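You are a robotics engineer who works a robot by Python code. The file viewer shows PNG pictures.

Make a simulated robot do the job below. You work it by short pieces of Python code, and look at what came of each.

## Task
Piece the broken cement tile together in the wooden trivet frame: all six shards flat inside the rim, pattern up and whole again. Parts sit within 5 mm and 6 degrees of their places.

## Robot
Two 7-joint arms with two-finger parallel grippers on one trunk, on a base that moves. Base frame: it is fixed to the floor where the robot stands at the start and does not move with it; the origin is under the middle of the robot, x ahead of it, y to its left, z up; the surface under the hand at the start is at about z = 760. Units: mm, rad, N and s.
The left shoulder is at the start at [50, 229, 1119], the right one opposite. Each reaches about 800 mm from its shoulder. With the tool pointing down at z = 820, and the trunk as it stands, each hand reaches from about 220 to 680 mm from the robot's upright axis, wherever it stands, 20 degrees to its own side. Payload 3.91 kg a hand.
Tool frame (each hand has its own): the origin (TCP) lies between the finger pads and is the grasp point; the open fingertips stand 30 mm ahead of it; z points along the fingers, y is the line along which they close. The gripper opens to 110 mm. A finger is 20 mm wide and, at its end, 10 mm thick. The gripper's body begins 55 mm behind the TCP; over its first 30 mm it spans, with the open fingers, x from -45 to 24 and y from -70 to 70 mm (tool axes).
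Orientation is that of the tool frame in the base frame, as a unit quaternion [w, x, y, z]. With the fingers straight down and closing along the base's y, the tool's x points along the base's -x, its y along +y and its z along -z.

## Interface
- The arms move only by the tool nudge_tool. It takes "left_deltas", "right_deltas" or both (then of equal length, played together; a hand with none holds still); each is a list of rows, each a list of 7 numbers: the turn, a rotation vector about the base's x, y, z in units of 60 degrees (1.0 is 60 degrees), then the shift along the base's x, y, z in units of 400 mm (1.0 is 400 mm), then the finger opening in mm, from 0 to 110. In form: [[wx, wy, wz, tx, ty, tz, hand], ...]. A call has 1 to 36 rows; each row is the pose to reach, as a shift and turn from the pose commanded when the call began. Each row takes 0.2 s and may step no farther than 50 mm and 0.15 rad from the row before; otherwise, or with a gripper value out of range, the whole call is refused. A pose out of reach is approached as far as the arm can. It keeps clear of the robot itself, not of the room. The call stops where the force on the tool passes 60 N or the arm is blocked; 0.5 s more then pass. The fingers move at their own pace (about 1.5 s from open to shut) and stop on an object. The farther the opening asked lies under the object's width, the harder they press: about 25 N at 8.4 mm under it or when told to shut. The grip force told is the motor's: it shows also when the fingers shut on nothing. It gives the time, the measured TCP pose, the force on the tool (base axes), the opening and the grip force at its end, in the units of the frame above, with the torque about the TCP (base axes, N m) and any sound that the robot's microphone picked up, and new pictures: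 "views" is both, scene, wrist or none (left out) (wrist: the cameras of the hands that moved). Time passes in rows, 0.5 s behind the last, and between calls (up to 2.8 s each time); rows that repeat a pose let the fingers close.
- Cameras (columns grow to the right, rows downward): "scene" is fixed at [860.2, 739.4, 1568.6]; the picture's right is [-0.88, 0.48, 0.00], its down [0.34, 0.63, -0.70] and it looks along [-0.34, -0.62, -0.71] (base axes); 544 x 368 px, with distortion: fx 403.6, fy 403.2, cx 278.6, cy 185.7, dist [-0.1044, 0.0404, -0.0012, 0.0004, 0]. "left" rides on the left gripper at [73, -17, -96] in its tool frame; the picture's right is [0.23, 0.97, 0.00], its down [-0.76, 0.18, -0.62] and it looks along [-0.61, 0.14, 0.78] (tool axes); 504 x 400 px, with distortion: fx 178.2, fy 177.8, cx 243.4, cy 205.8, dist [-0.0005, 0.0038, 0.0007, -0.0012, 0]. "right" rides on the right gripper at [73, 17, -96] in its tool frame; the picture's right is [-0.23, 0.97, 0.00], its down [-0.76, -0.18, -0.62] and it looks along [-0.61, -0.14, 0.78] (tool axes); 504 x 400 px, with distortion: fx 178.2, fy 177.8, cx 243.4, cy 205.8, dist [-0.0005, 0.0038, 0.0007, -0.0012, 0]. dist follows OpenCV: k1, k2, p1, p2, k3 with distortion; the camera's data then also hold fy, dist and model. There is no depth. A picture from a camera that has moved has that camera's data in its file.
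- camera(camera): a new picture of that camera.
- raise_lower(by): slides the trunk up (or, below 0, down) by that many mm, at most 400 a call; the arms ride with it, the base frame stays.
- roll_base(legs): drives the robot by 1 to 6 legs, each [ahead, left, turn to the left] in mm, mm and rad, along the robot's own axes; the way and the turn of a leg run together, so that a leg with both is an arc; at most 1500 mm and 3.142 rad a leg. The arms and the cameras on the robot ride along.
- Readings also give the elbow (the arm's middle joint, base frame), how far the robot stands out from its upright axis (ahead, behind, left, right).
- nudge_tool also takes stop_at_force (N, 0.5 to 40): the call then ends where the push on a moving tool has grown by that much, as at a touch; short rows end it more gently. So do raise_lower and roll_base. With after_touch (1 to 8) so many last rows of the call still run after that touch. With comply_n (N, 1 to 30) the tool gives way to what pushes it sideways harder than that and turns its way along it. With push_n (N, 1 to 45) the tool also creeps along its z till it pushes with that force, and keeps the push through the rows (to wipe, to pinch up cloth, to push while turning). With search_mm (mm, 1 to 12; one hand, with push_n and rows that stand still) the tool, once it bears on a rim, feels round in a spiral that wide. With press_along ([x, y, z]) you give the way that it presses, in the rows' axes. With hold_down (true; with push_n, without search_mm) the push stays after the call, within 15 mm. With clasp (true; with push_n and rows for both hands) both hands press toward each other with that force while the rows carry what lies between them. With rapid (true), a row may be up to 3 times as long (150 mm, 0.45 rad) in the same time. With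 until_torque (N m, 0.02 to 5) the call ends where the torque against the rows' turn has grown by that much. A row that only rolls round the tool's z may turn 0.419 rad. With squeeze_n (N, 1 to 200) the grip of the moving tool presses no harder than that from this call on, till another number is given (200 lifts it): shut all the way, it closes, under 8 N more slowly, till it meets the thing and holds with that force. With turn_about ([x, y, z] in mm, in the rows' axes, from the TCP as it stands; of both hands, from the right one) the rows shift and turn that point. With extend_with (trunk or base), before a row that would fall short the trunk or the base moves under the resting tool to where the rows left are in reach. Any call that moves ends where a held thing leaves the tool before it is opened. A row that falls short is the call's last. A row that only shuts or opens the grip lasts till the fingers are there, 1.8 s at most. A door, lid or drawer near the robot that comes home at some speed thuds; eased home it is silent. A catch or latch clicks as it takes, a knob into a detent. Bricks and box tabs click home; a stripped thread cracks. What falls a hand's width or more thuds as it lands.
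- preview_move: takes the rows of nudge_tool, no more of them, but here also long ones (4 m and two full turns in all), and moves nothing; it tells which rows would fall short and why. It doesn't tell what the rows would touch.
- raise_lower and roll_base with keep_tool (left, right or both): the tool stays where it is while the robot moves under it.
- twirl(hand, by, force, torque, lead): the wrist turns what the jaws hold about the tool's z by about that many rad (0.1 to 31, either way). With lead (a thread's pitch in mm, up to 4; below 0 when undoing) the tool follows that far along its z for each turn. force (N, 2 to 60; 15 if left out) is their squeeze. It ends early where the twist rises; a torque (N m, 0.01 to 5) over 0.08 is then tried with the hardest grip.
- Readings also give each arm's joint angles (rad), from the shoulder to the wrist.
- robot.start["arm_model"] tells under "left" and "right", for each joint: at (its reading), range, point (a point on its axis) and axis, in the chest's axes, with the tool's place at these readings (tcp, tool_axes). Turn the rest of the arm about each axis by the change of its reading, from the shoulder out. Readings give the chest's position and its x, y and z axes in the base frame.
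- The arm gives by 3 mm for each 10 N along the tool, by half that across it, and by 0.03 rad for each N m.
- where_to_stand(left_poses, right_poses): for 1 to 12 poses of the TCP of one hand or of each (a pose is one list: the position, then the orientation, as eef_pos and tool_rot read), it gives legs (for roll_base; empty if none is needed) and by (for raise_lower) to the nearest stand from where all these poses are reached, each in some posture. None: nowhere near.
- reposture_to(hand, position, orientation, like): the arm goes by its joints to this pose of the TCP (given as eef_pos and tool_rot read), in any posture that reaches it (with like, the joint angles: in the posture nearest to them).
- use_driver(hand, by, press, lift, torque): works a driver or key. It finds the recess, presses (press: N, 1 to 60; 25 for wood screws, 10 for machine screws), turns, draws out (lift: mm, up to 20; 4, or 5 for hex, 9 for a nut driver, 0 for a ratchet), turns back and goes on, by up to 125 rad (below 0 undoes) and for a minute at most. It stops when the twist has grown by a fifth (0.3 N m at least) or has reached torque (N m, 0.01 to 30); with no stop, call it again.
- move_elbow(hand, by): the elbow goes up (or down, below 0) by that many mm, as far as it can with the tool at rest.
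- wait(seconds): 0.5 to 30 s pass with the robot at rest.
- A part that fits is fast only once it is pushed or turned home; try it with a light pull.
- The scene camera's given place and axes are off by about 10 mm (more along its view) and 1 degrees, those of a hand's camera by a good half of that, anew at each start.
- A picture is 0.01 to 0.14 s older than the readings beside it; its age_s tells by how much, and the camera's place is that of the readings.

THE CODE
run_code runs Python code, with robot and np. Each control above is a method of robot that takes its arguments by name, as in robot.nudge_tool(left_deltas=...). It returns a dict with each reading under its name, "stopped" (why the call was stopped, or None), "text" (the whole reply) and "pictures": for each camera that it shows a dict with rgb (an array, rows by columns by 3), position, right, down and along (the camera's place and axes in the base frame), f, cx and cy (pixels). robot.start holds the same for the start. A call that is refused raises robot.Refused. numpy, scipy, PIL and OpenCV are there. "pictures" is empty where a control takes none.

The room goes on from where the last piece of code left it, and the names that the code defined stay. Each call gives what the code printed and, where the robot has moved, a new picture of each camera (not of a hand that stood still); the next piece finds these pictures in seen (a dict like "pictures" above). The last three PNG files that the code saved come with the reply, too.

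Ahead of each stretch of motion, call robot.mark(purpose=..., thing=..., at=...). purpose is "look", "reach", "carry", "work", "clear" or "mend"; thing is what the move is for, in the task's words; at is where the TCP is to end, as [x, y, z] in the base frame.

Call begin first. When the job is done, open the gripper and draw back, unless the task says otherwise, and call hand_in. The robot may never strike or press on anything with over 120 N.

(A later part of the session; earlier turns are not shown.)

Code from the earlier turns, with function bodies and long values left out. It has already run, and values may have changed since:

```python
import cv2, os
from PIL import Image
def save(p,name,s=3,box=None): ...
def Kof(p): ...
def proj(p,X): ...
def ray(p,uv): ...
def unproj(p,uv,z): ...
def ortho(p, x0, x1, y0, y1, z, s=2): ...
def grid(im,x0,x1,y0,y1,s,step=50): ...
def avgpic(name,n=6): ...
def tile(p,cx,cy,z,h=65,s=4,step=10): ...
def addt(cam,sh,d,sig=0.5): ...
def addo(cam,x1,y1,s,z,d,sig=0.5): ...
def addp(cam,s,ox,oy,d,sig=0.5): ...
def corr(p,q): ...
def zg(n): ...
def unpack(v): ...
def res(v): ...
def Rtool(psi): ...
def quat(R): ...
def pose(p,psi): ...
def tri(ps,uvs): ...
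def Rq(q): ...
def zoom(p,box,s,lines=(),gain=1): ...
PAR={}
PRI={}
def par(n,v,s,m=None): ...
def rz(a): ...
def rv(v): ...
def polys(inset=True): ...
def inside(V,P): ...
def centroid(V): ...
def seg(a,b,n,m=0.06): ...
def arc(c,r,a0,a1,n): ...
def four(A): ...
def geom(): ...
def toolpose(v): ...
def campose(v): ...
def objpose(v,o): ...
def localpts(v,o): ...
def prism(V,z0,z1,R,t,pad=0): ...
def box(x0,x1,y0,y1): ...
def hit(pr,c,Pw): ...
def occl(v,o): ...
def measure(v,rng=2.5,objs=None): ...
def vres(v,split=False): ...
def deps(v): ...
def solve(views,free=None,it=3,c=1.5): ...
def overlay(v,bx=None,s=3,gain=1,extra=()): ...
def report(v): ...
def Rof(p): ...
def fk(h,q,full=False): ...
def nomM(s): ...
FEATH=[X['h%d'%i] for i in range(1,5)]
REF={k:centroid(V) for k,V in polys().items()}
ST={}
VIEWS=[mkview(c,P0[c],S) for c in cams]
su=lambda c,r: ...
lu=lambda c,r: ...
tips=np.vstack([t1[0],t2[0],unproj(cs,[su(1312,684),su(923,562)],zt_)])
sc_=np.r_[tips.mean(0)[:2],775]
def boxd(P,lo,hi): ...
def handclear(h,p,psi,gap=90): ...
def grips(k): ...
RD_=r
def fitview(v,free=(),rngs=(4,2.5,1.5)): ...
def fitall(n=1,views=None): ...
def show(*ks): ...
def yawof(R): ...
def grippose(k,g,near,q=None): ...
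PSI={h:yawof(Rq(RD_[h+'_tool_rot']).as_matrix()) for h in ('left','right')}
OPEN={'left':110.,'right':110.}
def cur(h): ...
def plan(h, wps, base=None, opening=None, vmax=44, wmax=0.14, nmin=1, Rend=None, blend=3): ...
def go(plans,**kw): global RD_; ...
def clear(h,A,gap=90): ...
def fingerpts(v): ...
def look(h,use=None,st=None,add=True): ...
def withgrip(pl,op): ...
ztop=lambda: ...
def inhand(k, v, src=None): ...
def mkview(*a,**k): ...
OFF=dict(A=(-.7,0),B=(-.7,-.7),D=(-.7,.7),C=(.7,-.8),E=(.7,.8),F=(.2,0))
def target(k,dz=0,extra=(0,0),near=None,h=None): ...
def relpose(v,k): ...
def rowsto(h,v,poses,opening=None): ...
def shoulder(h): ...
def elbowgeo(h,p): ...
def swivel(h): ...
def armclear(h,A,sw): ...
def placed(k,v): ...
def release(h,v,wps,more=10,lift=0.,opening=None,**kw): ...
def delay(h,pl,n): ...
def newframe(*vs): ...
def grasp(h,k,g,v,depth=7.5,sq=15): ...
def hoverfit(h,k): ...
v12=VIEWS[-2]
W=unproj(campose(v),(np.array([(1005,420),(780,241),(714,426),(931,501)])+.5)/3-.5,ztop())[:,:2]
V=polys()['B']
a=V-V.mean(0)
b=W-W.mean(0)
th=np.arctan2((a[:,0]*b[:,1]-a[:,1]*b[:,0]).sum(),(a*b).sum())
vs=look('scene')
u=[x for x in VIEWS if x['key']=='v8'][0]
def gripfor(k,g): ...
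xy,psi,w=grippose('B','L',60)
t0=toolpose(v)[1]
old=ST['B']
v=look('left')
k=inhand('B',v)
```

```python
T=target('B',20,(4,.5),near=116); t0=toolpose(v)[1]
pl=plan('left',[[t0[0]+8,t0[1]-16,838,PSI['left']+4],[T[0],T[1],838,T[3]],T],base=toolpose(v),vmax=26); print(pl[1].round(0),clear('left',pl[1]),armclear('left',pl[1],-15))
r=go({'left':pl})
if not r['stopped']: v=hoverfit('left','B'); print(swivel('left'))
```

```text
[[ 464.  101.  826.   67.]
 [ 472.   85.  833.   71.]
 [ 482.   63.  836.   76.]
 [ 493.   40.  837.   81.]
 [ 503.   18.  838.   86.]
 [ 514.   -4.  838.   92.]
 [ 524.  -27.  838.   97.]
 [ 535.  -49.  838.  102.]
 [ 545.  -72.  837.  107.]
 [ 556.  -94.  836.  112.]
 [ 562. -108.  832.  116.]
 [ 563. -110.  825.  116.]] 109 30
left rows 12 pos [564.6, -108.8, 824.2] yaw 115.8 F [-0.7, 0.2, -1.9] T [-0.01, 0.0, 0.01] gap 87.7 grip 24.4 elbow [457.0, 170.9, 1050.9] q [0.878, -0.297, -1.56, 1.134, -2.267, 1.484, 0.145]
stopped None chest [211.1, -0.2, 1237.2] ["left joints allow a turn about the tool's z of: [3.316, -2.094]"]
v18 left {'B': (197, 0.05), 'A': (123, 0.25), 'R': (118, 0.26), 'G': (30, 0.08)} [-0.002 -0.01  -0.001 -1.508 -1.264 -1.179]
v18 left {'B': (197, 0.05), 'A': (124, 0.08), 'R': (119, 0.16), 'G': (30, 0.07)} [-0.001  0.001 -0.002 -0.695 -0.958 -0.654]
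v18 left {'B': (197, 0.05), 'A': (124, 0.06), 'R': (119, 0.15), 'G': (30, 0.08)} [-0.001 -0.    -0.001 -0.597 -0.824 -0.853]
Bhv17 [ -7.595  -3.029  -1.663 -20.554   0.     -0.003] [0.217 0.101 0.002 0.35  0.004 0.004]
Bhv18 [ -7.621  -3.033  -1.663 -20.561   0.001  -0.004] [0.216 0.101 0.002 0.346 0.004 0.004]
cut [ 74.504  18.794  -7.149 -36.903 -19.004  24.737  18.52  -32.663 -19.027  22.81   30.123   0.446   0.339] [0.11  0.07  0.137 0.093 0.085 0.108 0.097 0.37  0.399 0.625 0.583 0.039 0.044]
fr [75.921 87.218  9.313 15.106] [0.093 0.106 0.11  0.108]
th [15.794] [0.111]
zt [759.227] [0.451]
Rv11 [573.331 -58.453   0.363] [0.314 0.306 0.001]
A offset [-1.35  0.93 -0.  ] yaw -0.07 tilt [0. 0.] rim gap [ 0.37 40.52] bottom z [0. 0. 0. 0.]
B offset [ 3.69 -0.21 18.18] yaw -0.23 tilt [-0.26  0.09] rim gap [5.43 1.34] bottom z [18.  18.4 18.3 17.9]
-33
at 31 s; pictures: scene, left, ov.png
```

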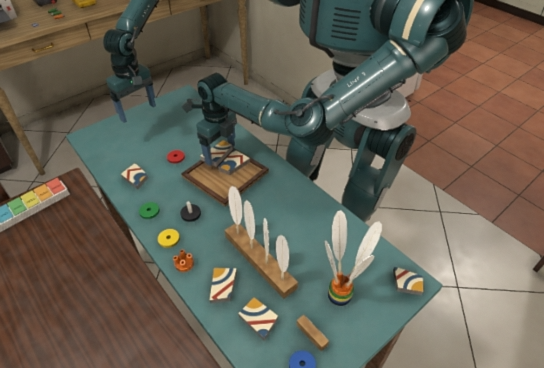

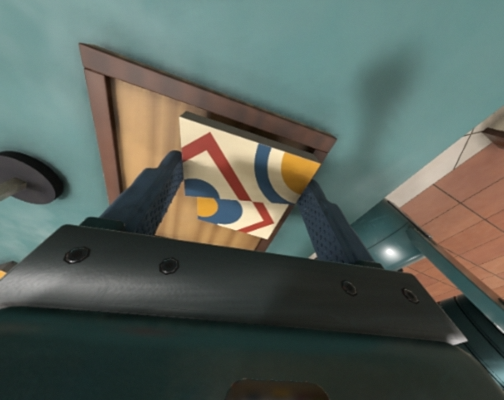

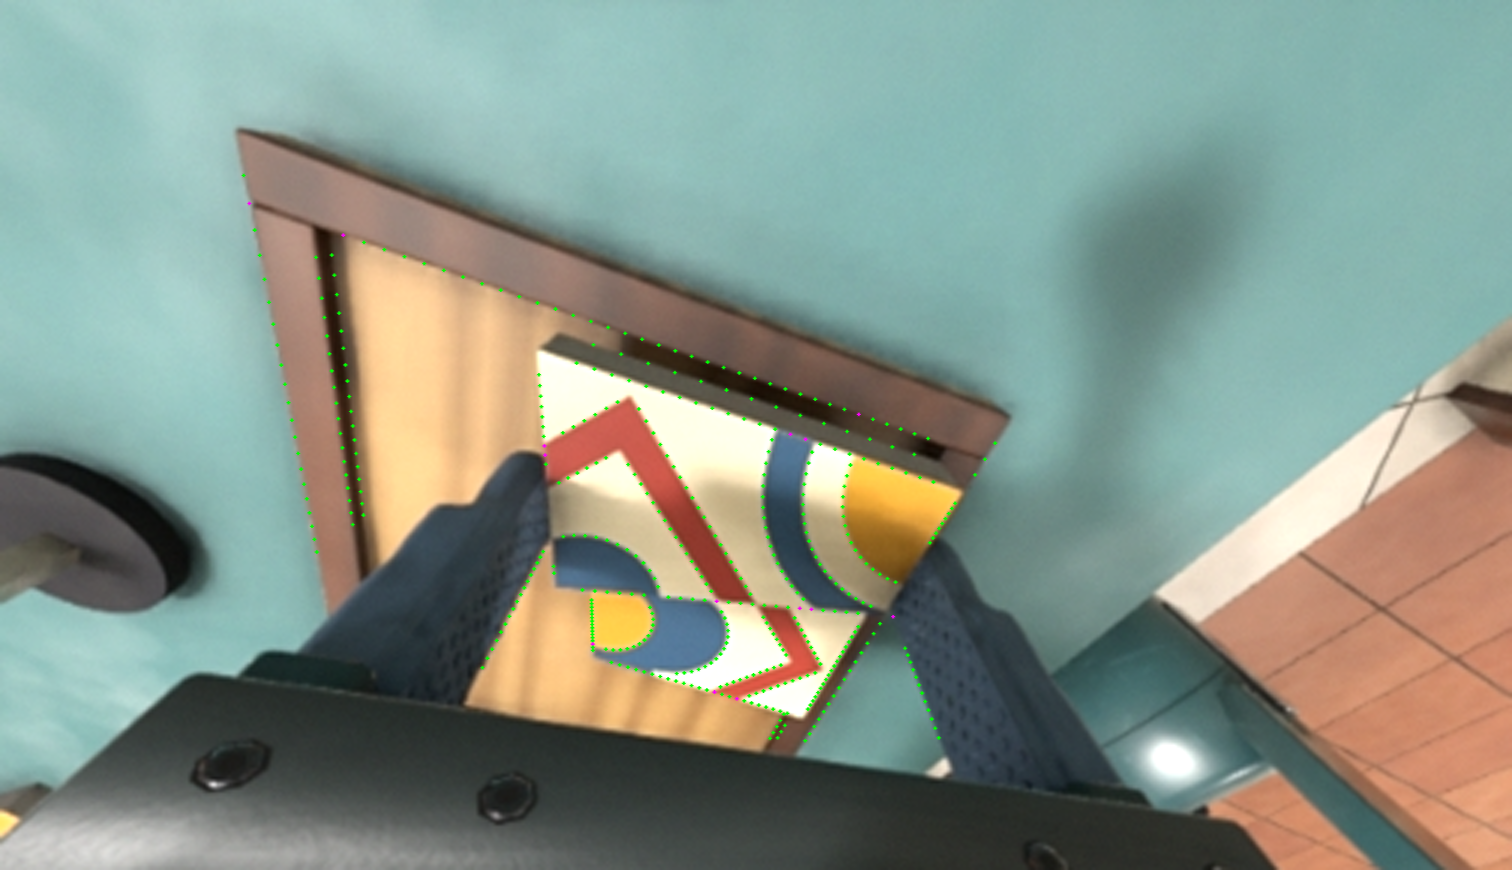

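```python
relpose([x for x in VIEWS if x['key']=='v9'][0],'A')
r=go({'left':rowsto('left',v,[target('B',dz,e,near=116) for dz,e in ((14,(4,.7)),(9,(3.5,.7)),(4,(2.5,.6)),(2.2,(1,.2)),(1.4,(0,0)),(.5,(0,0)))])},stop_at_force=4)
def downfit(h,k):
    old=ST[k]; u=look(h); key=inhand(k,u); fitview(u,[key]); show(old,key); relpose(u,k)
    Image.fromarray(overlay(u,gain=1.3 if h=='left' else 1)).save('ov.png'); return u
v=downfit('left','B')
```

```text
A offset [-1.15  0.46  0.57] yaw -0.07 tilt [ 0.04 -0.46] rim gap [ 0.56 40.18] bottom z [0.8 0.3 0.4 0.7]
left rows 6 pos [559.3, -110.6, 807.8] yaw 116.5 F [0.8, 0.4, -1.7] T [-0.05, 0.04, -0.03] gap 87.7 grip 24.7 elbow [449.5, 162.2, 1045.5] q [0.853, -0.316, -1.58, 1.079, -2.274, 1.452, 0.136]
stopped None chest [211.2, -0.2, 1237.2] ["left joints allow a turn about the tool's z of: [3.316, -1.92]"]
v19 left {'B': (184, 0.05), 'A': (153, 0.07), 'R': (111, 0.08), 'G': (31, 0.09)} [-0.001 -0.001 -0.001  1.068 -1.605 -0.986]
Bhv18 [ -7.621  -3.033  -1.663 -20.561   0.001  -0.004] [0.216 0.101 0.002 0.346 0.004 0.004]
Bhv19 [ -7.646  -3.042  -1.664 -20.54   -0.002  -0.001] [0.053 0.029 0.002 0.105 0.004 0.004]
B offset [-0.23 -1.34  2.12] yaw 0.27 tilt [ 0.02 -0.21] rim gap [1.46 0.25] bottom z [2.  2.  2.2 2.2]
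at 33 s; pictures: scene, left, ov.png
```

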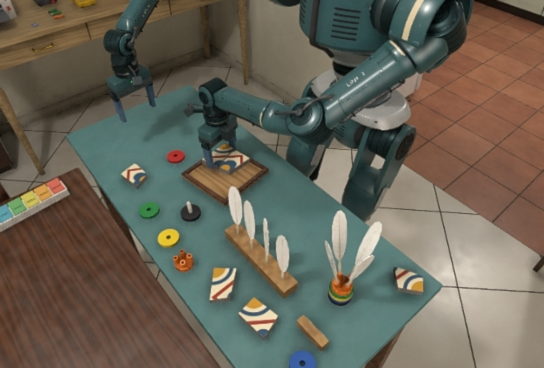

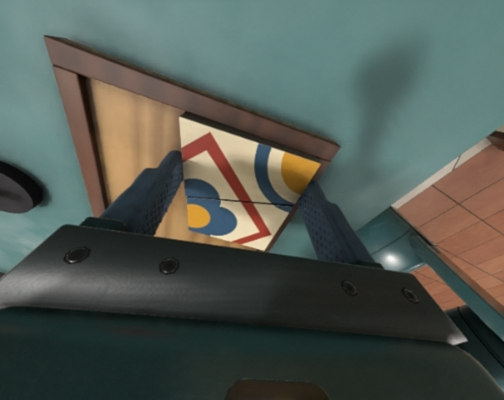

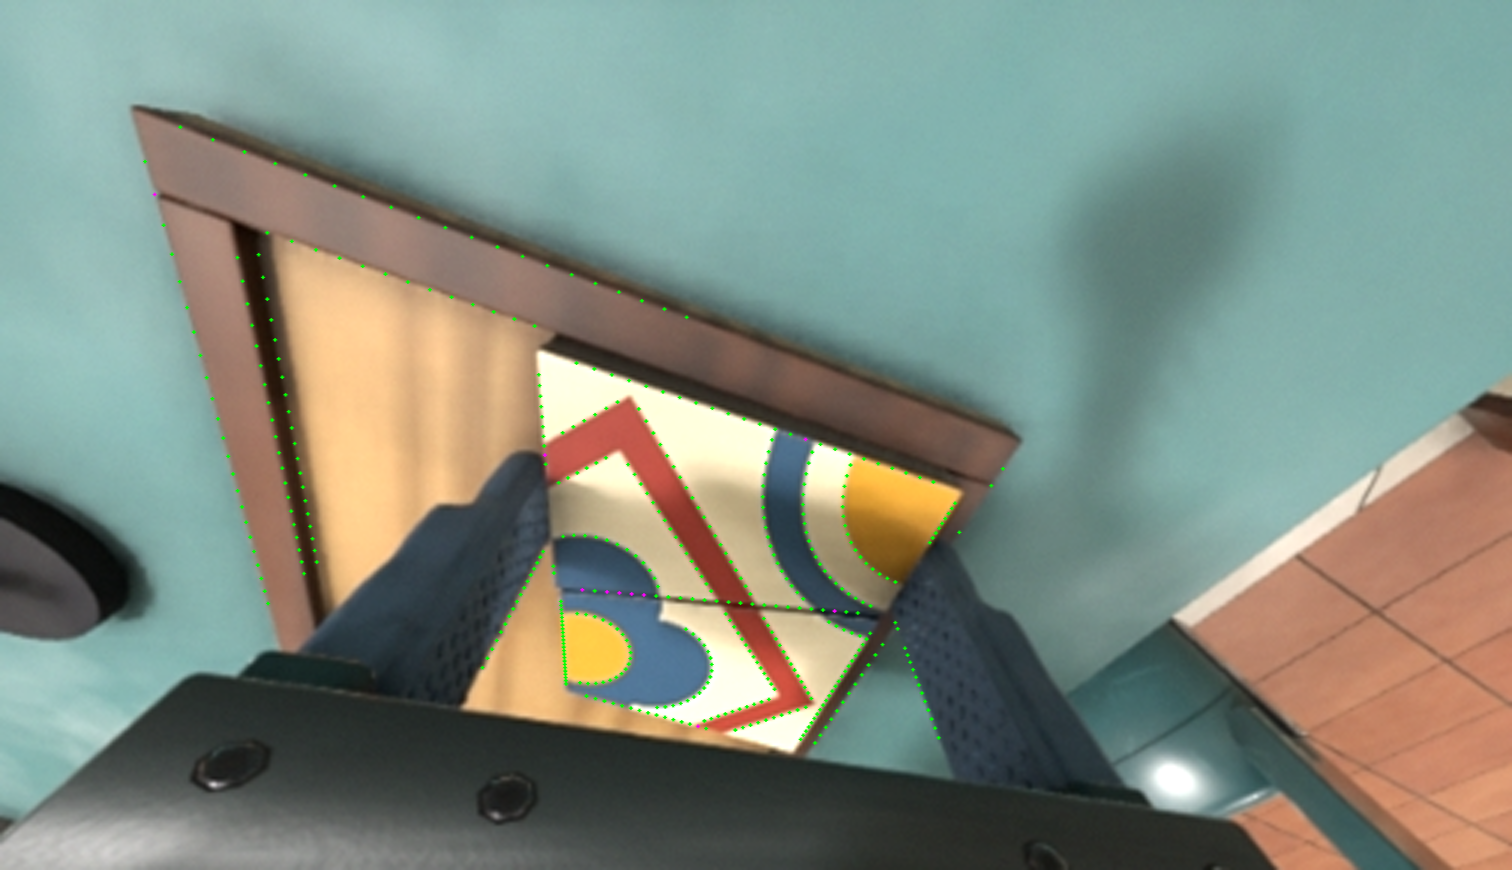

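```python
def release(h,v,wps,more=8,shift=None,opening=None,**kw):
    op=RD_[h+'_finger_gap']+more; rows,A=plan(h,wps,base=toolpose(v),opening=op,**kw)
    if opening is not None:
        for x in rows[4:]: x[6]=float(opening)
    d=[0,0,0] if shift is None else [float(x) for x in rz(PAR[ST['R']][2])@np.array(shift)/400]
    return ([[0,0,0,*d,OPEN[h]]] if shift is not None else [])+[[0,0,0,*d,op]]+rows,A
xy,psi,w=grippose('D','L',206); print(xy,psi,w,handclear('left',[*xy,795],psi))
for z in (1030,950,880,830,795): print(z,[armclear('left',[[*xy,z]],s) for s in (-40,-20,0,20,40,60,80)])
xe,pe,we=grippose('E','W',57); print(xe,pe,we,handclear('left',[*xe,795],pe),handclear('left',[*xe,795],pe+180),[armclear('left',[[*xe,795]],s) for s in (-40,-20,0,20,40,60,80)])
t0=toolpose(v)[1]
pl=release('left',v,[[t0[0],t0[1],900,PSI['left']],[640,60,1050,145],[xy[0]+10,xy[1]-30,1050,psi-5],[*xy,1010,psi]],shift=(-.5,.2,-1.2),opening=w+20)
print(pl[1].round(0),clear('left',pl[1]),[armclear('left',pl[1],s) for s in (-40,-20,0)])
print(robot.preview_move(left_deltas=pl[0]))
```

```text
[683.828 371.418] 206.00447905018592 71.26302801022015 20.722555371030182
1030 [70, 129, 184, 207, 217, 218, 218]
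950 [39, 86, 120, 138, 148, 150, 150]
880 [11, 43, 63, 80, 92, 99, 101]
830 [-6, 6, 23, 40, 54, 65, 67]
795 [-22, -18, -3, 14, 29, 42, 45]
[728.301 274.196] 57.635584801976506 47.25238064880095 19.64129972180868 21.495303072460935 [2, 15, 35, 44, 51, 55, 58]
[[ 560. -112.  824.  116.]
 [ 561. -110.  859.  116.]
 [ 567.  -96.  899.  119.]
 [ 579.  -71.  932.  123.]
 [ 593.  -42.  961.  128.]
 [ 607.  -11.  987.  133.]
 [ 620.   23. 1010.  139.]
 [ 633.   61. 1027.  146.]
 [ 644.  101. 1039.  153.]
 [ 654.  141. 1046.  161.]
 [ 663.  182. 1050.  169.]
 [ 671.  221. 1050.  177.]
 [ 678.  261. 1049.  185.]
 [ 685.  301. 1046.  193.]
 [ 689.  341. 1038.  201.]
 [ 687.  363. 1021.  205.]
 [ 684.  371. 1010.  206.]] 64 [60, 111, 155]
{'stopped': None, 'text': 'every row is in reach', 'every row is in reach': '', 'pictures': {}}
at 33 s; pictures: scene
```

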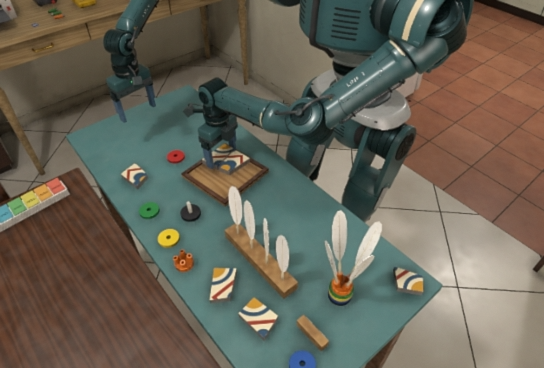

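```python
robot.mark(purpose="reach",thing="near left corner shard",at=[float(xy[0]),float(xy[1]),795.5])
placed('B',v)
r=go({'left':pl})
def scenecheck():
    vs=look('scene'); vs['mask']=VIEWS[0]['mask']; fr=[o for o in 'ABCDEF' if ST[o][1]=='f']; vs['use']=''.join(fr)+'R'
    for o in fr: placed(o,vs); vs['st'][o]=ST[o]
    k=newframe(vs); fitview(vs,[k]+[ST[o] for o in fr],rngs=(1.5,1.5)); show(k)
    for o in fr: relpose(vs,o)
    return vs
vs=scenecheck()
v=look('left'); fitview(v); print(swivel('left'))
c,rr,o,up,w_=elbowgeo('left',RD_['left_eef_pos']); print([(s,round((c+rr*up*np.sin(np.radians(s)))[2])) for s in (0,30,45,60,90)])
p=campose(v);Image.fromarray(overlay(v,extra=[proj(p,[sc_,t]) for t in tips]+[proj(p,[[b[0]+2,b[1],786],[b[0]+2,b[1],946]]) for b in FEATH])).save('ov.png')
```

```text
left rows 19 pos [682.5, 371.3, 1010.4] yaw -154.3 F [-0.4, 0.0, -0.8] T [-0.01, 0.01, -0.03] gap 91.0 grip 0.0 elbow [401.0, 476.1, 1177.3] q [1.279, 0.759, -1.227, 1.422, -1.801, 1.676, 0.867]
stopped None chest [211.0, -0.2, 1237.3] ["left joints allow a turn about the tool's z of: [3.84, -2.094]"]
v20 scene {'A': (108, 0.16), 'B': (171, 0.11), 'R': (84, 0.18)} None
Rv20 [572.528 -57.2     0.353] [0.31  0.435 0.006]
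A offset [-0.95 -1.94 -0.  ] yaw 0.99 tilt [0. 0.] rim gap [ 0.32 36.97] bottom z [0. 0. 0. 0.]
B offset [ 0.23 -3.3  -0.  ] yaw 1.77 tilt [0. 0.] rim gap [ 1.58 -2.98] bottom z [0. 0. 0. 0.]
v21 left {'D': (169, 0.08), 'F': (154, 0.14), 'E': (168, 0.06), 'R': (7, 0.24), 'G': (63, 0.11)} [ 0.002 -0.     0.     0.356 -0.224  0.926]
-13
[(0, 1218), (30, 1310), (45, 1348), (60, 1377), (90, 1402)]
at 37 s; pictures: scene, left, ov.png
```

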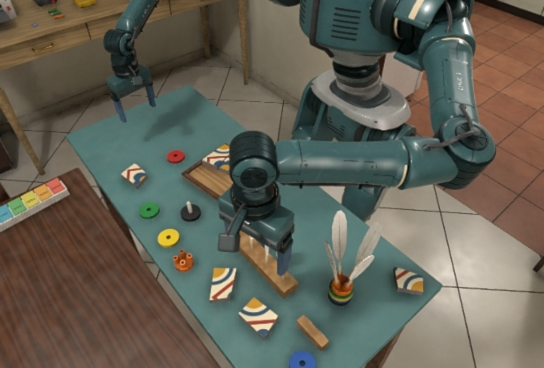

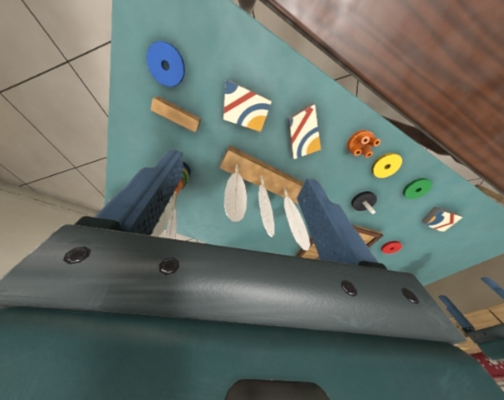

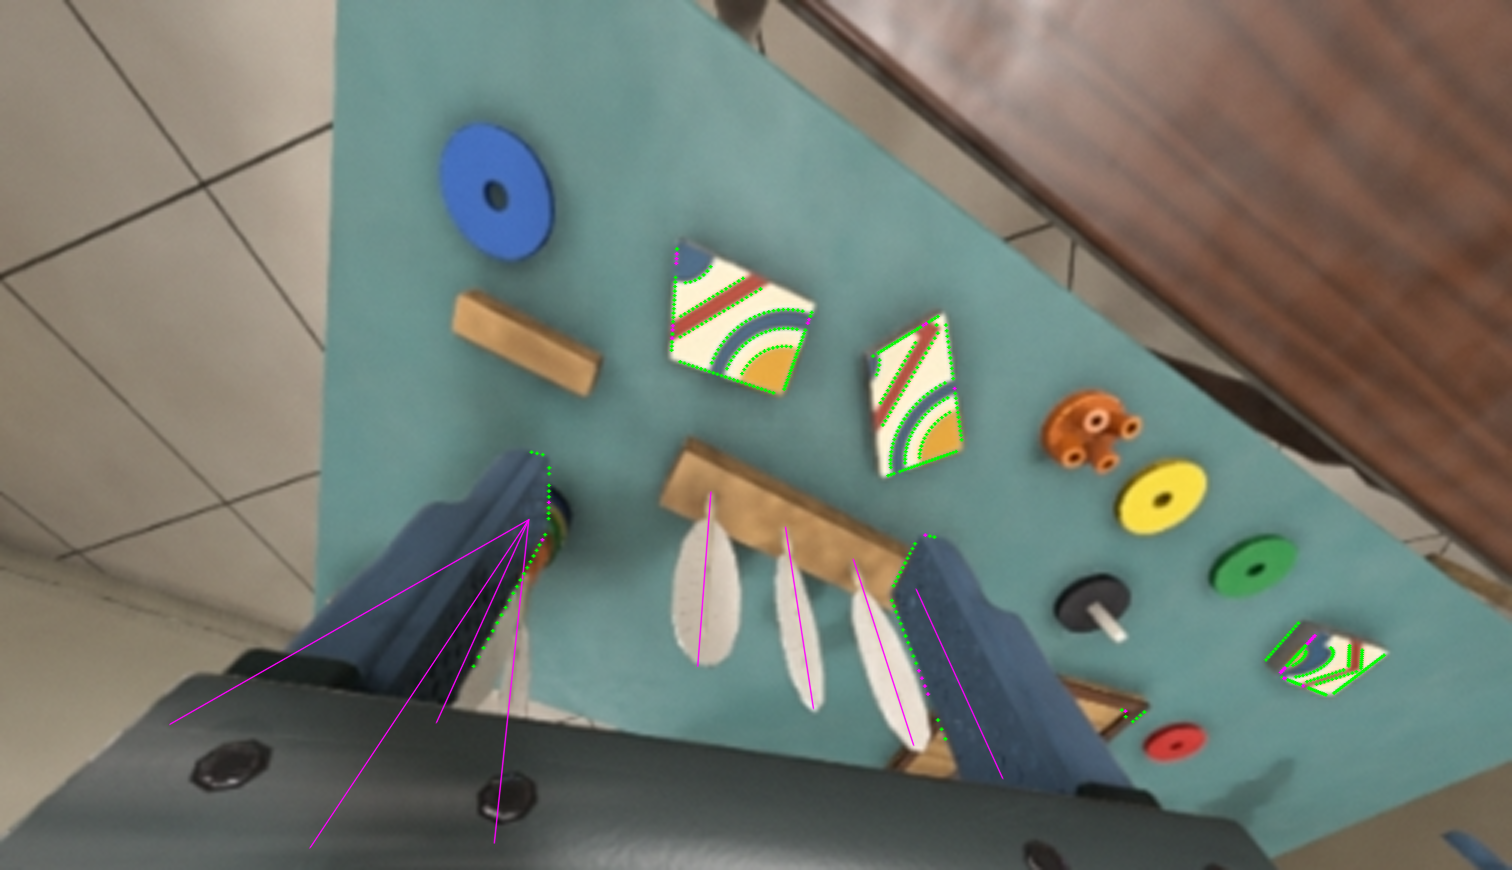

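```python
VIEWS[:]=[u for u in VIEWS if u['key']!='v20']
for k in (ST['R'],ST['A'],ST['B']): PAR[k][:]=PRI[k][0]
v['use']='DEFG'; v['M'].pop('R',None); fitall(1)
r=robot.move_elbow(hand='left',by=200); RD_=r; print(r['stopped'],r['left_elbow'],r['left_eef_pos'],r['left_joint angles'],swivel('left'))
xy,psi,w=grippose('D','L',206)
if swivel('left')>35:
    r=go({'left':plan('left',[[xy[0]+4,xy[1]+2,930,psi],[*xy,850,psi]],vmax=35)})
    print(swivel('left'),armclear('left',[[*xy,795]],swivel('left')))
    v=look('left'); fitview(v); fitall(1); show('cut','zt','th','Dt0'); print(toolpose(v)[1],grippose('D','L',206))
    Image.fromarray(overlay(v)).save('ov.png')
```

```text
None [425.7, 432.8, 1349.6] [682.8, 370.8, 1010.2] [2.058, 0.546, -2.539, 1.422, -0.969, 1.016, 0.744] 45
left rows 7 pos [684.2, 373.8, 849.0] yaw -153.9 F [0.7, 0.5, 0.3] T [0.0, -0.02, 0.01] gap 91.0 grip 0.2 elbow [444.9, 445.0, 1205.7] q [1.492, 0.595, -2.147, 1.194, -1.386, 0.972, 0.82]
stopped None chest [210.1, 1.2, 1236.6] ["left joints allow a turn about the tool's z of: [3.84, -2.269]"]
29 21
v22 left {'D': (207, 0.07), 'F': (13, 0.15), 'E': (144, 0.07), 'G': (66, 0.08)} [ 0.001  0.002 -0.     0.722 -0.803 -0.295]
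cut [ 74.444  18.77   -7.104 -36.91  -19.005  24.723  18.541 -32.616 -19.036  22.817  30.214   0.445   0.35 ] [0.092 0.058 0.079 0.086 0.08  0.09  0.086 0.351 0.367 0.572 0.318 0.031 0.043]
zt [759.519] [0.383]
th [15.781] [0.101]
Dt0 [691.068 376.092   1.939] [0.354 0.377 0.002]
[683.936 372.304 848.652] (array([683.451, 371.378]), np.float64(206.01473448442084), np.float64(71.2256423597969))
at 41 s; pictures: scene, left, ov.png
```

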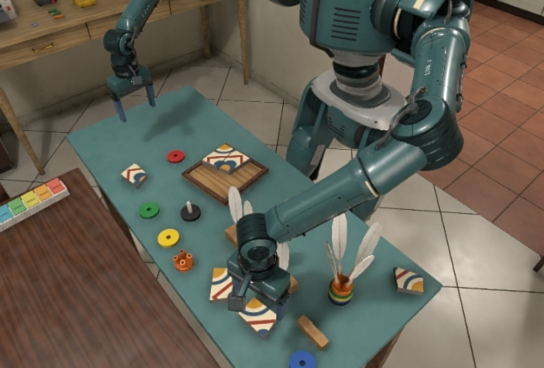

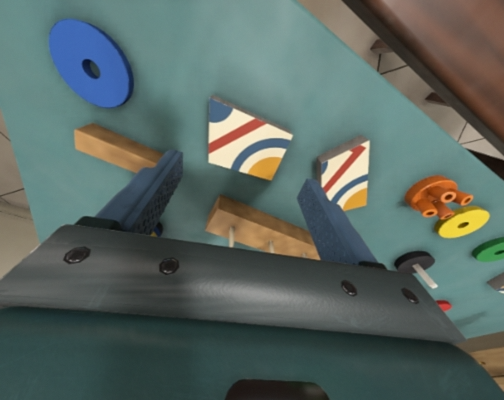

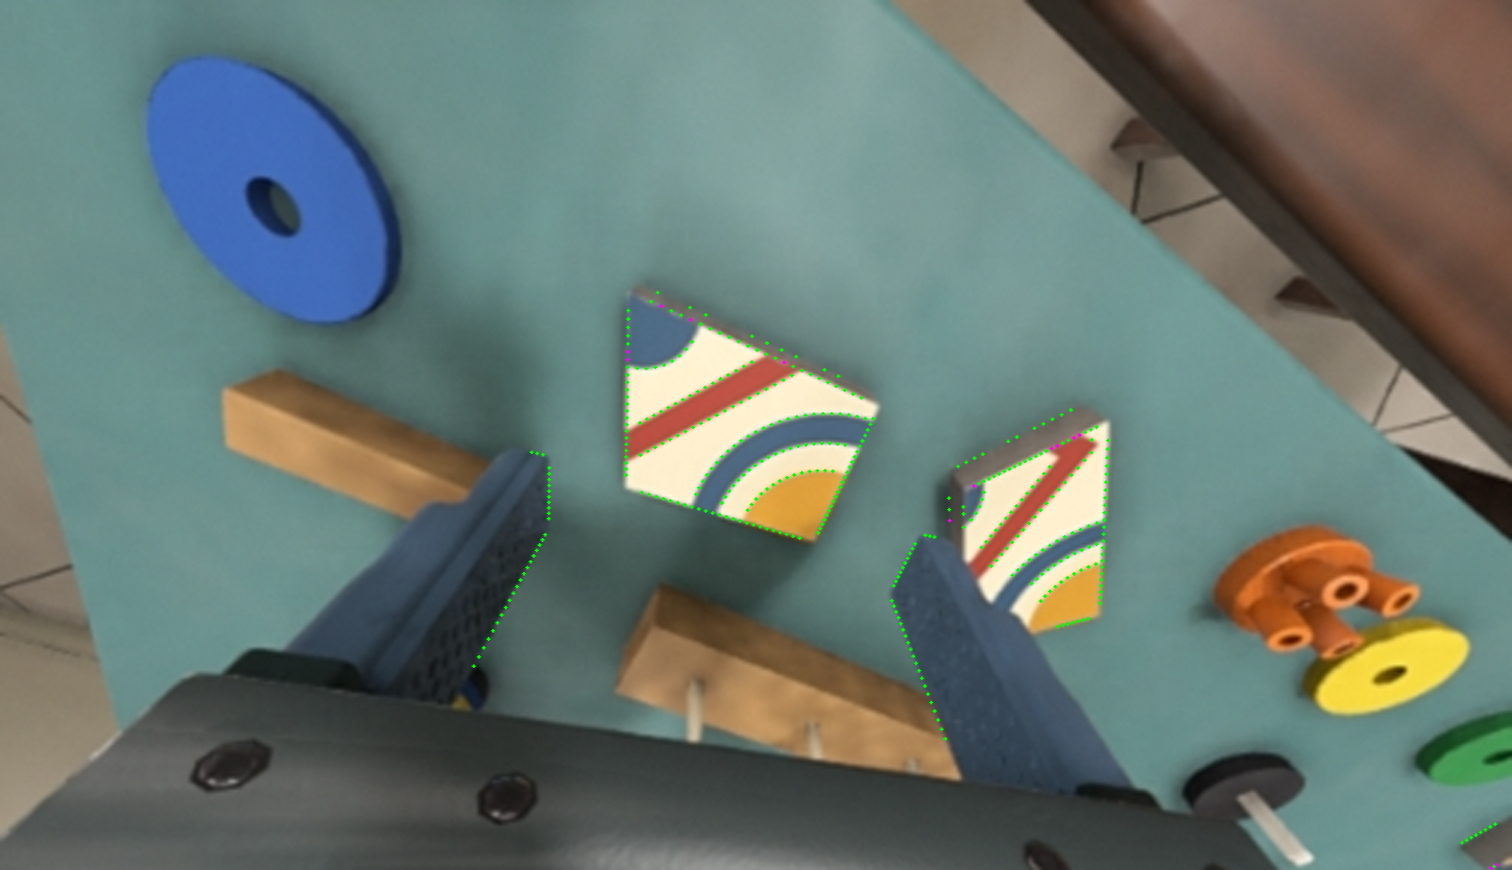

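```python
vs=scenecheck()
v=grasp('left','D','L',v,depth=9.6,sq=200); print(swivel('left'),armclear('left',[RD_['left_eef_pos']],swivel('left')))
```

```text
v23 scene {'A': (184, 0.08), 'B': (184, 0.1), 'R': (127, 0.18)} None
Rv23 [572.938 -57.459   0.365] [0.249 0.288 0.004]
A offset [-1.53 -0.39 -0.  ] yaw 0.18 tilt [0. 0.] rim gap [ 0.14 38.96] bottom z [-0. -0. -0. -0.]
B offset [-0.85 -2.13 -0.  ] yaw 0.67 tilt [0. 0.] rim gap [ 0.75 -0.92] bottom z [-0. -0. -0. -0.]
left rows 6 pos [682.1, 371.2, 797.7] yaw -153.9 F [-0.4, -0.1, -0.4] T [-0.01, -0.04, -0.02] gap 70.4 grip 24.8 elbow [450.6, 426.2, 1169.7] q [1.367, 0.532, -2.135, 1.058, -1.384, 0.904, 0.771]
stopped None chest [210.2, 1.2, 1236.6] ["left joints allow a turn about the tool's z of: [3.665, -2.269]"]
v24 left {'D': (188, 0.06), 'E': (169, 0.07), 'G': (33, 0.09)} [ 0.001 -0.001  0.001  0.061  0.255  0.186]
Dhv24 [ -9.872  -0.955  -1.652 -22.217   0.007   0.014] [0.091 0.041 0.002 0.184 0.005 0.004]
expected width 71.2256423597969
30 23
at 44 s; pictures: scene, left, ov.png
```

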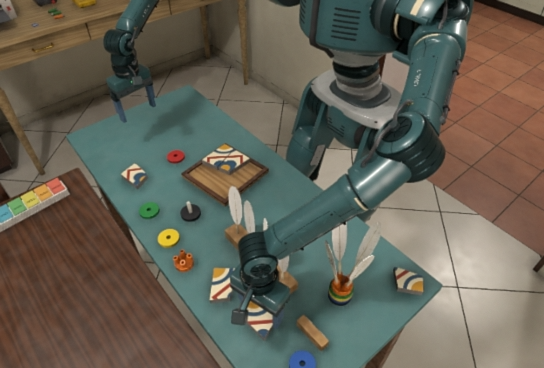

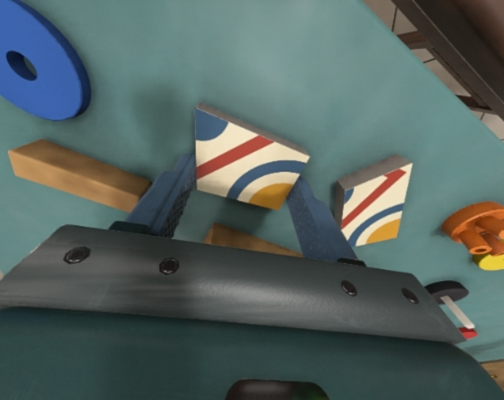

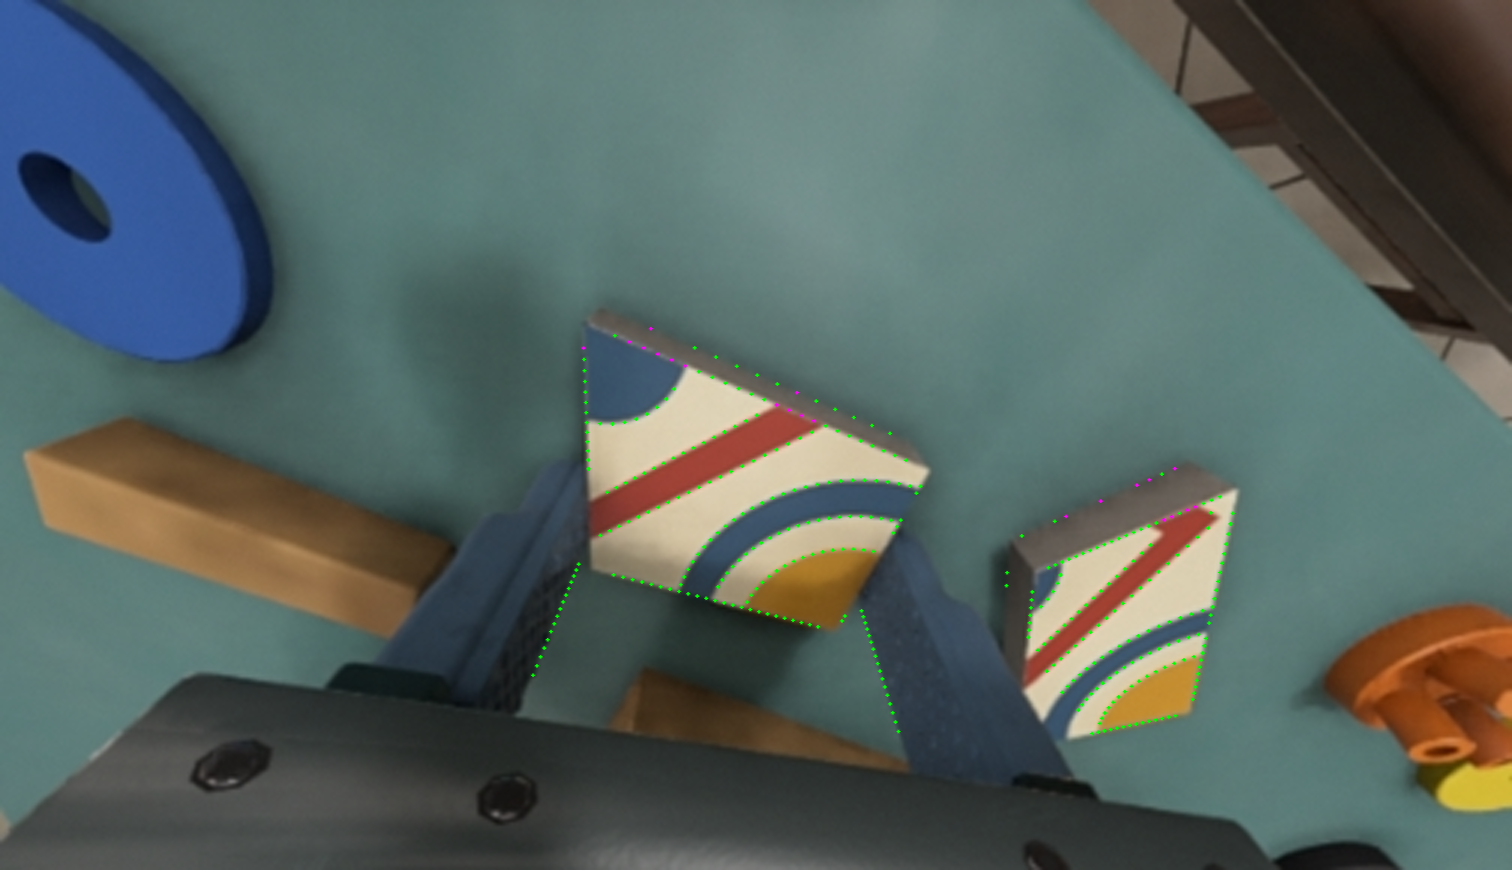

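```python
t0=toolpose(v)[1]
robot.mark(purpose="carry",thing="near left corner shard",at=[float(x) for x in target('D',near=116)[:3]])
r=go({'left':plan('left',[[t0[0]+3,t0[1],t0[2]+26,PSI['left']]],base=toolpose(v),vmax=15)})
old=ST['D']; v=look('left'); k=inhand('D',v); fitview(v,[k],rngs=(6,4,2.5,1.5)); fitall(1); show(old,k); print(swivel('left'))
OFF['D']=(-.7,1.0)
T=target('D',22,(6,0),near=116); t0=toolpose(v)[1]
pl=plan('left',[[705,362,858,202],[740,270,862,185],[742,110,862,158],[640,50,860,130],[T[0]+15,T[1]+8,848,T[3]],T],base=toolpose(v),vmax=28); print(pl[1].round(0),[round(handclear('left',a[:3],a[3],70)) for a in pl[1]],[armclear('left',pl[1],s) for s in (-30,-15,0,20)])
print(robot.preview_move(left_deltas=pl[0])['text'])
```

```text
left rows 4 pos [687.5, 371.1, 824.4] yaw -153.9 F [0.5, -0.6, -0.9] T [0.0, 0.0, 0.0] gap 70.4 grip 24.7 elbow [448.0, 434.7, 1185.4] q [1.426, 0.559, -2.131, 1.115, -1.388, 0.946, 0.792]
stopped None chest [210.3, 1.2, 1236.6] ["left joints allow a turn about the tool's z of: [3.665, -2.269]"]
v25 left {'D': (191, 0.06), 'E': (158, 0.07), 'G': (36, 0.11)} [ 0.    -0.    -0.    -0.725  0.099 -0.062]
Dhv24 [ -9.944  -0.958  -1.653 -22.102   0.004   0.014] [0.193 0.094 0.002 0.348 0.005 0.004]
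Dhv25 [ -9.829  -0.895  -1.654 -22.394   0.005   0.009] [0.191 0.094 0.002 0.345 0.005 0.004]
28
[[691. 369. 833. 205.]
 [702. 360. 850. 202.]
 [714. 338. 858. 198.]
 [724. 313. 860. 193.]
 [731. 287. 861. 188.]
 [736. 261. 862. 184.]
 [739. 235. 862. 179.]
 [741. 208. 862. 175.]
 [741. 181. 862. 170.]
 [738. 154. 862. 165.]
 [732. 129. 862. 159.]
 [719. 105. 862. 153.]
 [700.  86. 861. 147.]
 [678.  72. 861. 140.]
 [654.  59. 860. 135.]
 [631.  45. 858. 130.]
 [608.  32. 856. 126.]
 [585.  19. 854. 122.]
 [561.   7. 850. 119.]
 [539.  -6. 845. 117.]
 [526. -13. 836. 116.]
 [520. -16. 829. 116.]] [26, 33, 38, 45, 47, 44, 44, 37, 33, 34, 35, 34, 33, 34, 43, 49, 59, 75, 94, 115, 127, 132] [3, 14, 28, 45]
every row is in reach
at 45 s; pictures: scene, left
```

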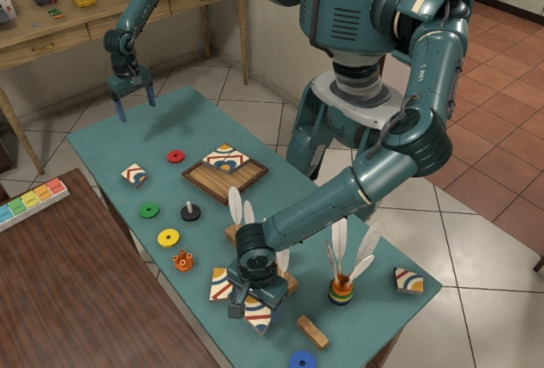

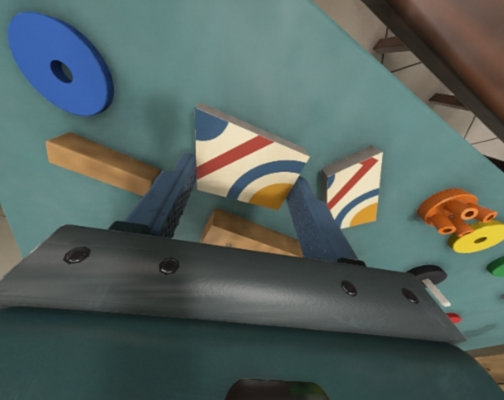

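```python
def creep(va,rgb,k):
    p=campose(va);R,t=objpose(va,k);V=polys()[k];V=REF[k]+(V-REF[k])*.9
    m=np.zeros(rgb.shape[:2],np.uint8);uv=proj(p,np.c_[V,np.zeros(4)]@R.T+t);cv2.fillPoly(m,[uv.astype(np.int32)],255)
    def g(x):
        x=np.log(cv2.cvtColor(x,cv2.COLOR_RGB2GRAY).astype(np.float32)+5); return x-cv2.GaussianBlur(x,(0,0),2)
    cc,Wm=cv2.findTransformECC(g(va['pic']['rgb']),g(rgb),np.eye(2,3,dtype=np.float32),cv2.MOTION_AFFINE,(3,100,1e-6),m,1)
    print('creep px',(np.c_[uv,np.ones(4)]@Wm.T-uv).round(2).tolist(),round(cc,3))
creep(VIEWS[-2],v['pic']['rgb'],'D'); creep(VIEWS[-2],robot.camera(camera='left')['pictures']['left']['rgb'],'D')
v21=[u for u in VIEWS if u['key']=='v21'][0]
print(tri([campose(VIEWS[0]),campose(v21)],[(188.2,201.8),(373.7,211.7)]))
```

```text
creep px [[-0.05, 0.04], [0.01, -0.02], [0.02, -0.01], [-0.06, 0.06]] 0.996
creep px [[-0.06, 0.03], [-0.04, 0.0], [0.01, 0.01], [-0.03, 0.04]] 0.996
(array([712.37 ,  39.546, 811.237]), [array([-0.3,  0.3]), array([-0.2,  0.4])])
at 45 s; pictures: none, as the robot has not moved
```

```python
pl=plan('left',[[705,362,868,202],[740,270,875,185],[742,110,875,158],[640,50,870,130],[T[0]+15,T[1]+8,850,T[3]],T],base=toolpose(v),vmax=28)
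print([armclear('left',[a],s) for a,s in zip(pl[1],np.linspace(15,-45,len(pl[1])))],clear('left',pl[1],70))
r=go({'left':pl})
if not r['stopped']: v=hoverfit('left','D'); print(swivel('left'))
```

```text
[41, 57, 71, 78, 84, 88, 86, 85, 84, 84, 82, 78, 71, 60, 51, 45, 42, 42, 45, 52, 60, 67] 26
left rows 22 pos [519.9, -13.9, 828.8] yaw 115.7 F [0.7, 0.0, -1.7] T [0.04, 0.02, 0.01] gap 70.4 grip 24.8 elbow [522.5, 233.9, 1187.7] q [1.436, -0.141, -2.187, 1.611, -1.756, 0.986, 0.534]
stopped None chest [210.2, -0.3, 1239.9] ["left joints allow a turn about the tool's z of: [3.491, -3.142]"]
v26 left {'B': (17, 0.63), 'A': (163, 0.08), 'D': (194, 0.07), 'R': (104, 0.22), 'G': (36, 0.12)} [ 0.005 -0.002  0.007 -0.132 -0.86  -0.227]
v26 left {'B': (16, 0.03), 'A': (163, 0.05), 'D': (194, 0.07), 'R': (111, 0.12), 'G': (36, 0.12)} [ 0.001  0.001  0.002  0.144  0.588 -0.651]
v26 left {'B': (16, 0.05), 'A': (163, 0.05), 'D': (194, 0.07), 'R': (110, 0.13), 'G': (36, 0.13)} [ 0.001  0.     0.001  0.177 -0.174 -0.552]
Dhv25 [ -9.813  -0.895  -1.654 -22.41    0.005   0.009] [0.188 0.093 0.002 0.339 0.005 0.004]
Dhv26 [ -9.945  -0.835  -1.659 -22.298  -0.004   0.004] [0.184 0.092 0.002 0.331 0.005 0.004]
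cut [ 74.453  18.804  -7.116 -36.897 -18.999  24.712  18.68  -32.624 -18.953  23.074  30.37    0.472   0.374] [0.083 0.053 0.058 0.083 0.078 0.061 0.064 0.351 0.365 0.532 0.197 0.025 0.041]
fr [75.836 87.113  9.313 15.152] [0.07  0.08  0.101 0.101]
th [15.845] [0.092]
zt [759.533] [0.346]
Rv23 [572.939 -58.12    0.363] [0.286 0.312 0.002]
A offset [-1.3   0.47 -0.  ] yaw 0.08 tilt [0. 0.] rim gap [ 0.41 39.92] bottom z [-0. -0. -0. -0.]
B offset [-0.37 -1.4  -0.  ] yaw 0.21 tilt [0. 0.] rim gap [1.33 0.18] bottom z [-0. -0. -0. -0.]
D offset [ 5.8   2.58 21.19] yaw -0.00 tilt [-0.21  0.09] rim gap [ 7.61 -0.8 ] bottom z [21.  21.1 21.4 21.3]
20
at 50 s; pictures: scene, left, ov.png
```

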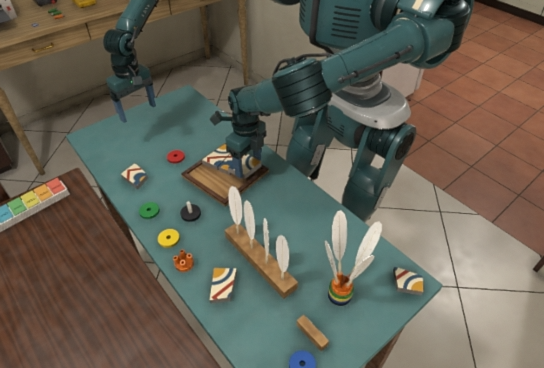

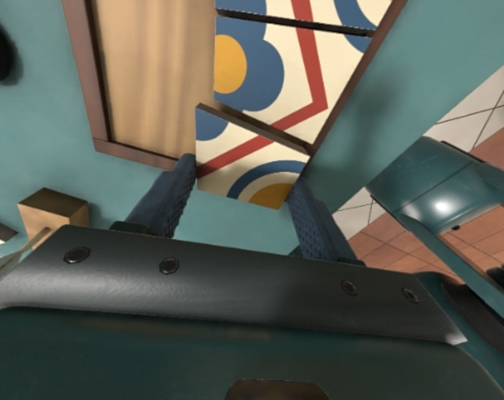

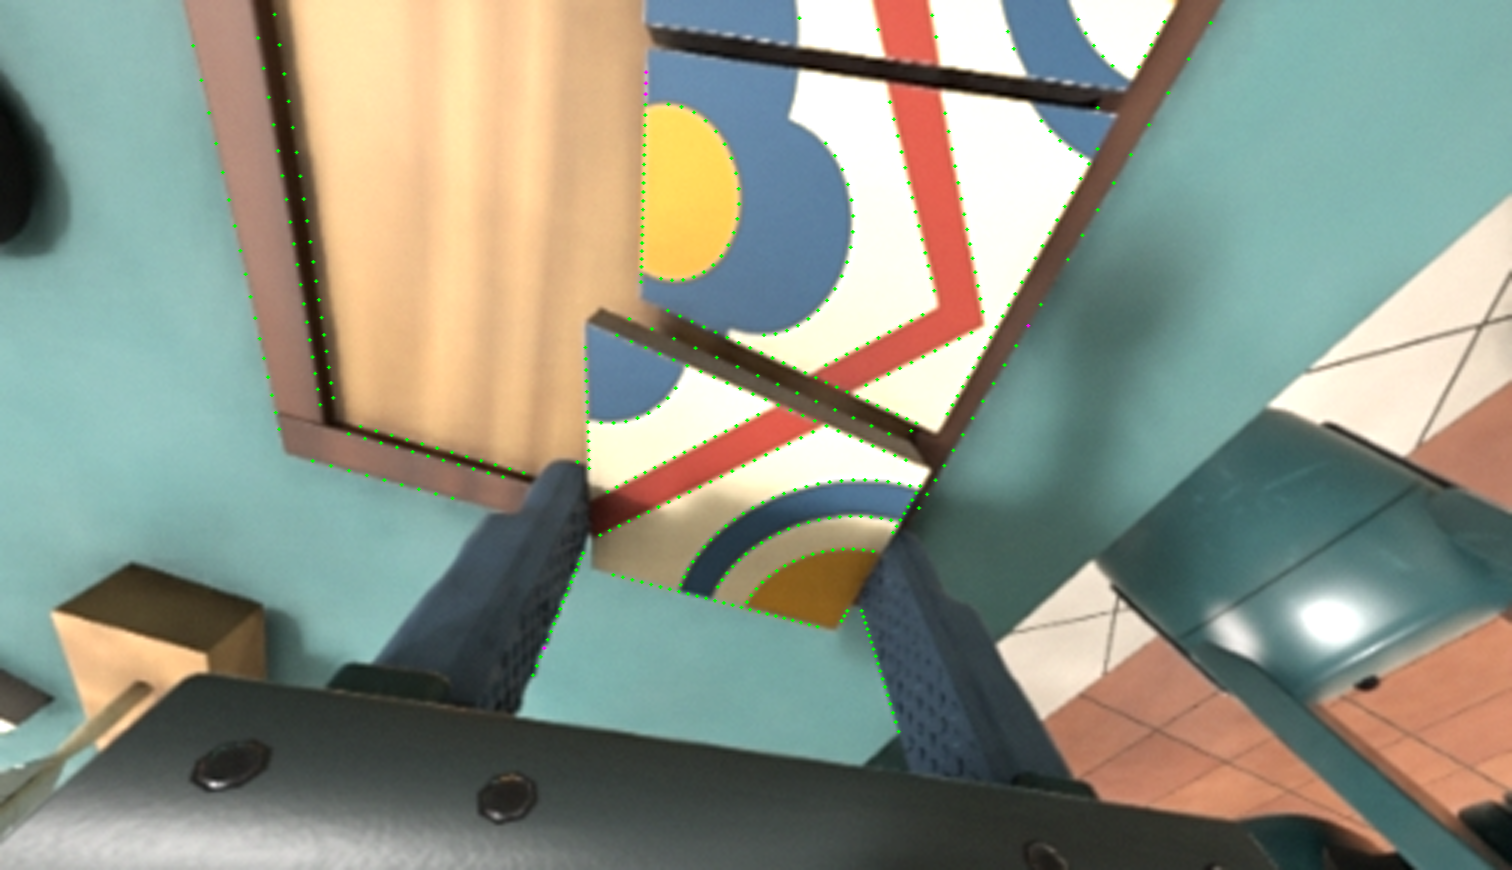

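```python
OFF['D']=(-.9,1.0)
r=go({'left':rowsto('left',v,[target('D',dz,e,near=116) for dz,e in ((18.5,(6.5,-.4)),(14,(6,-.5)),(9,(5.5,-.7)),(4,(4,-.7)),(1.8,(1.5,-.3)),(.8,(0,0)),(-.7,(0,0)))])},stop_at_force=4)
v=downfit('left','D')
```

```text
left rows 7 pos [516.0, -18.8, 807.1] yaw 116.0 F [0.1, -0.1, 3.2] T [0.02, 0.01, 0.01] gap 70.4 grip 24.7 elbow [518.1, 233.5, 1158.8] q [1.365, -0.145, -2.182, 1.571, -1.815, 1.002, 0.536]
stopped None chest [209.9, -0.0, 1237.0] ["left joints allow a turn about the tool's z of: [3.491, -3.142]"]
v27 left {'B': (7, 0.05), 'A': (139, 0.05), 'D': (179, 0.06), 'R': (113, 0.1), 'G': (33, 0.13)} [ 0.002  0.001 -0.001  0.237 -0.704 -0.141]
Dhv26 [ -9.945  -0.835  -1.659 -22.298  -0.004   0.004] [0.184 0.092 0.002 0.331 0.005 0.004]
Dhv27 [ -9.759  -0.854  -1.656 -22.608   0.005   0.005] [0.083 0.038 0.002 0.169 0.005 0.004]
D offset [-0.06  0.26 -0.23] yaw 0.23 tilt [0.29 0.2 ] rim gap [1.51 1.43] bottom z [-0.1  0.  -0.3 -0.5]
at 51 s; pictures: scene, left, ov.png
```

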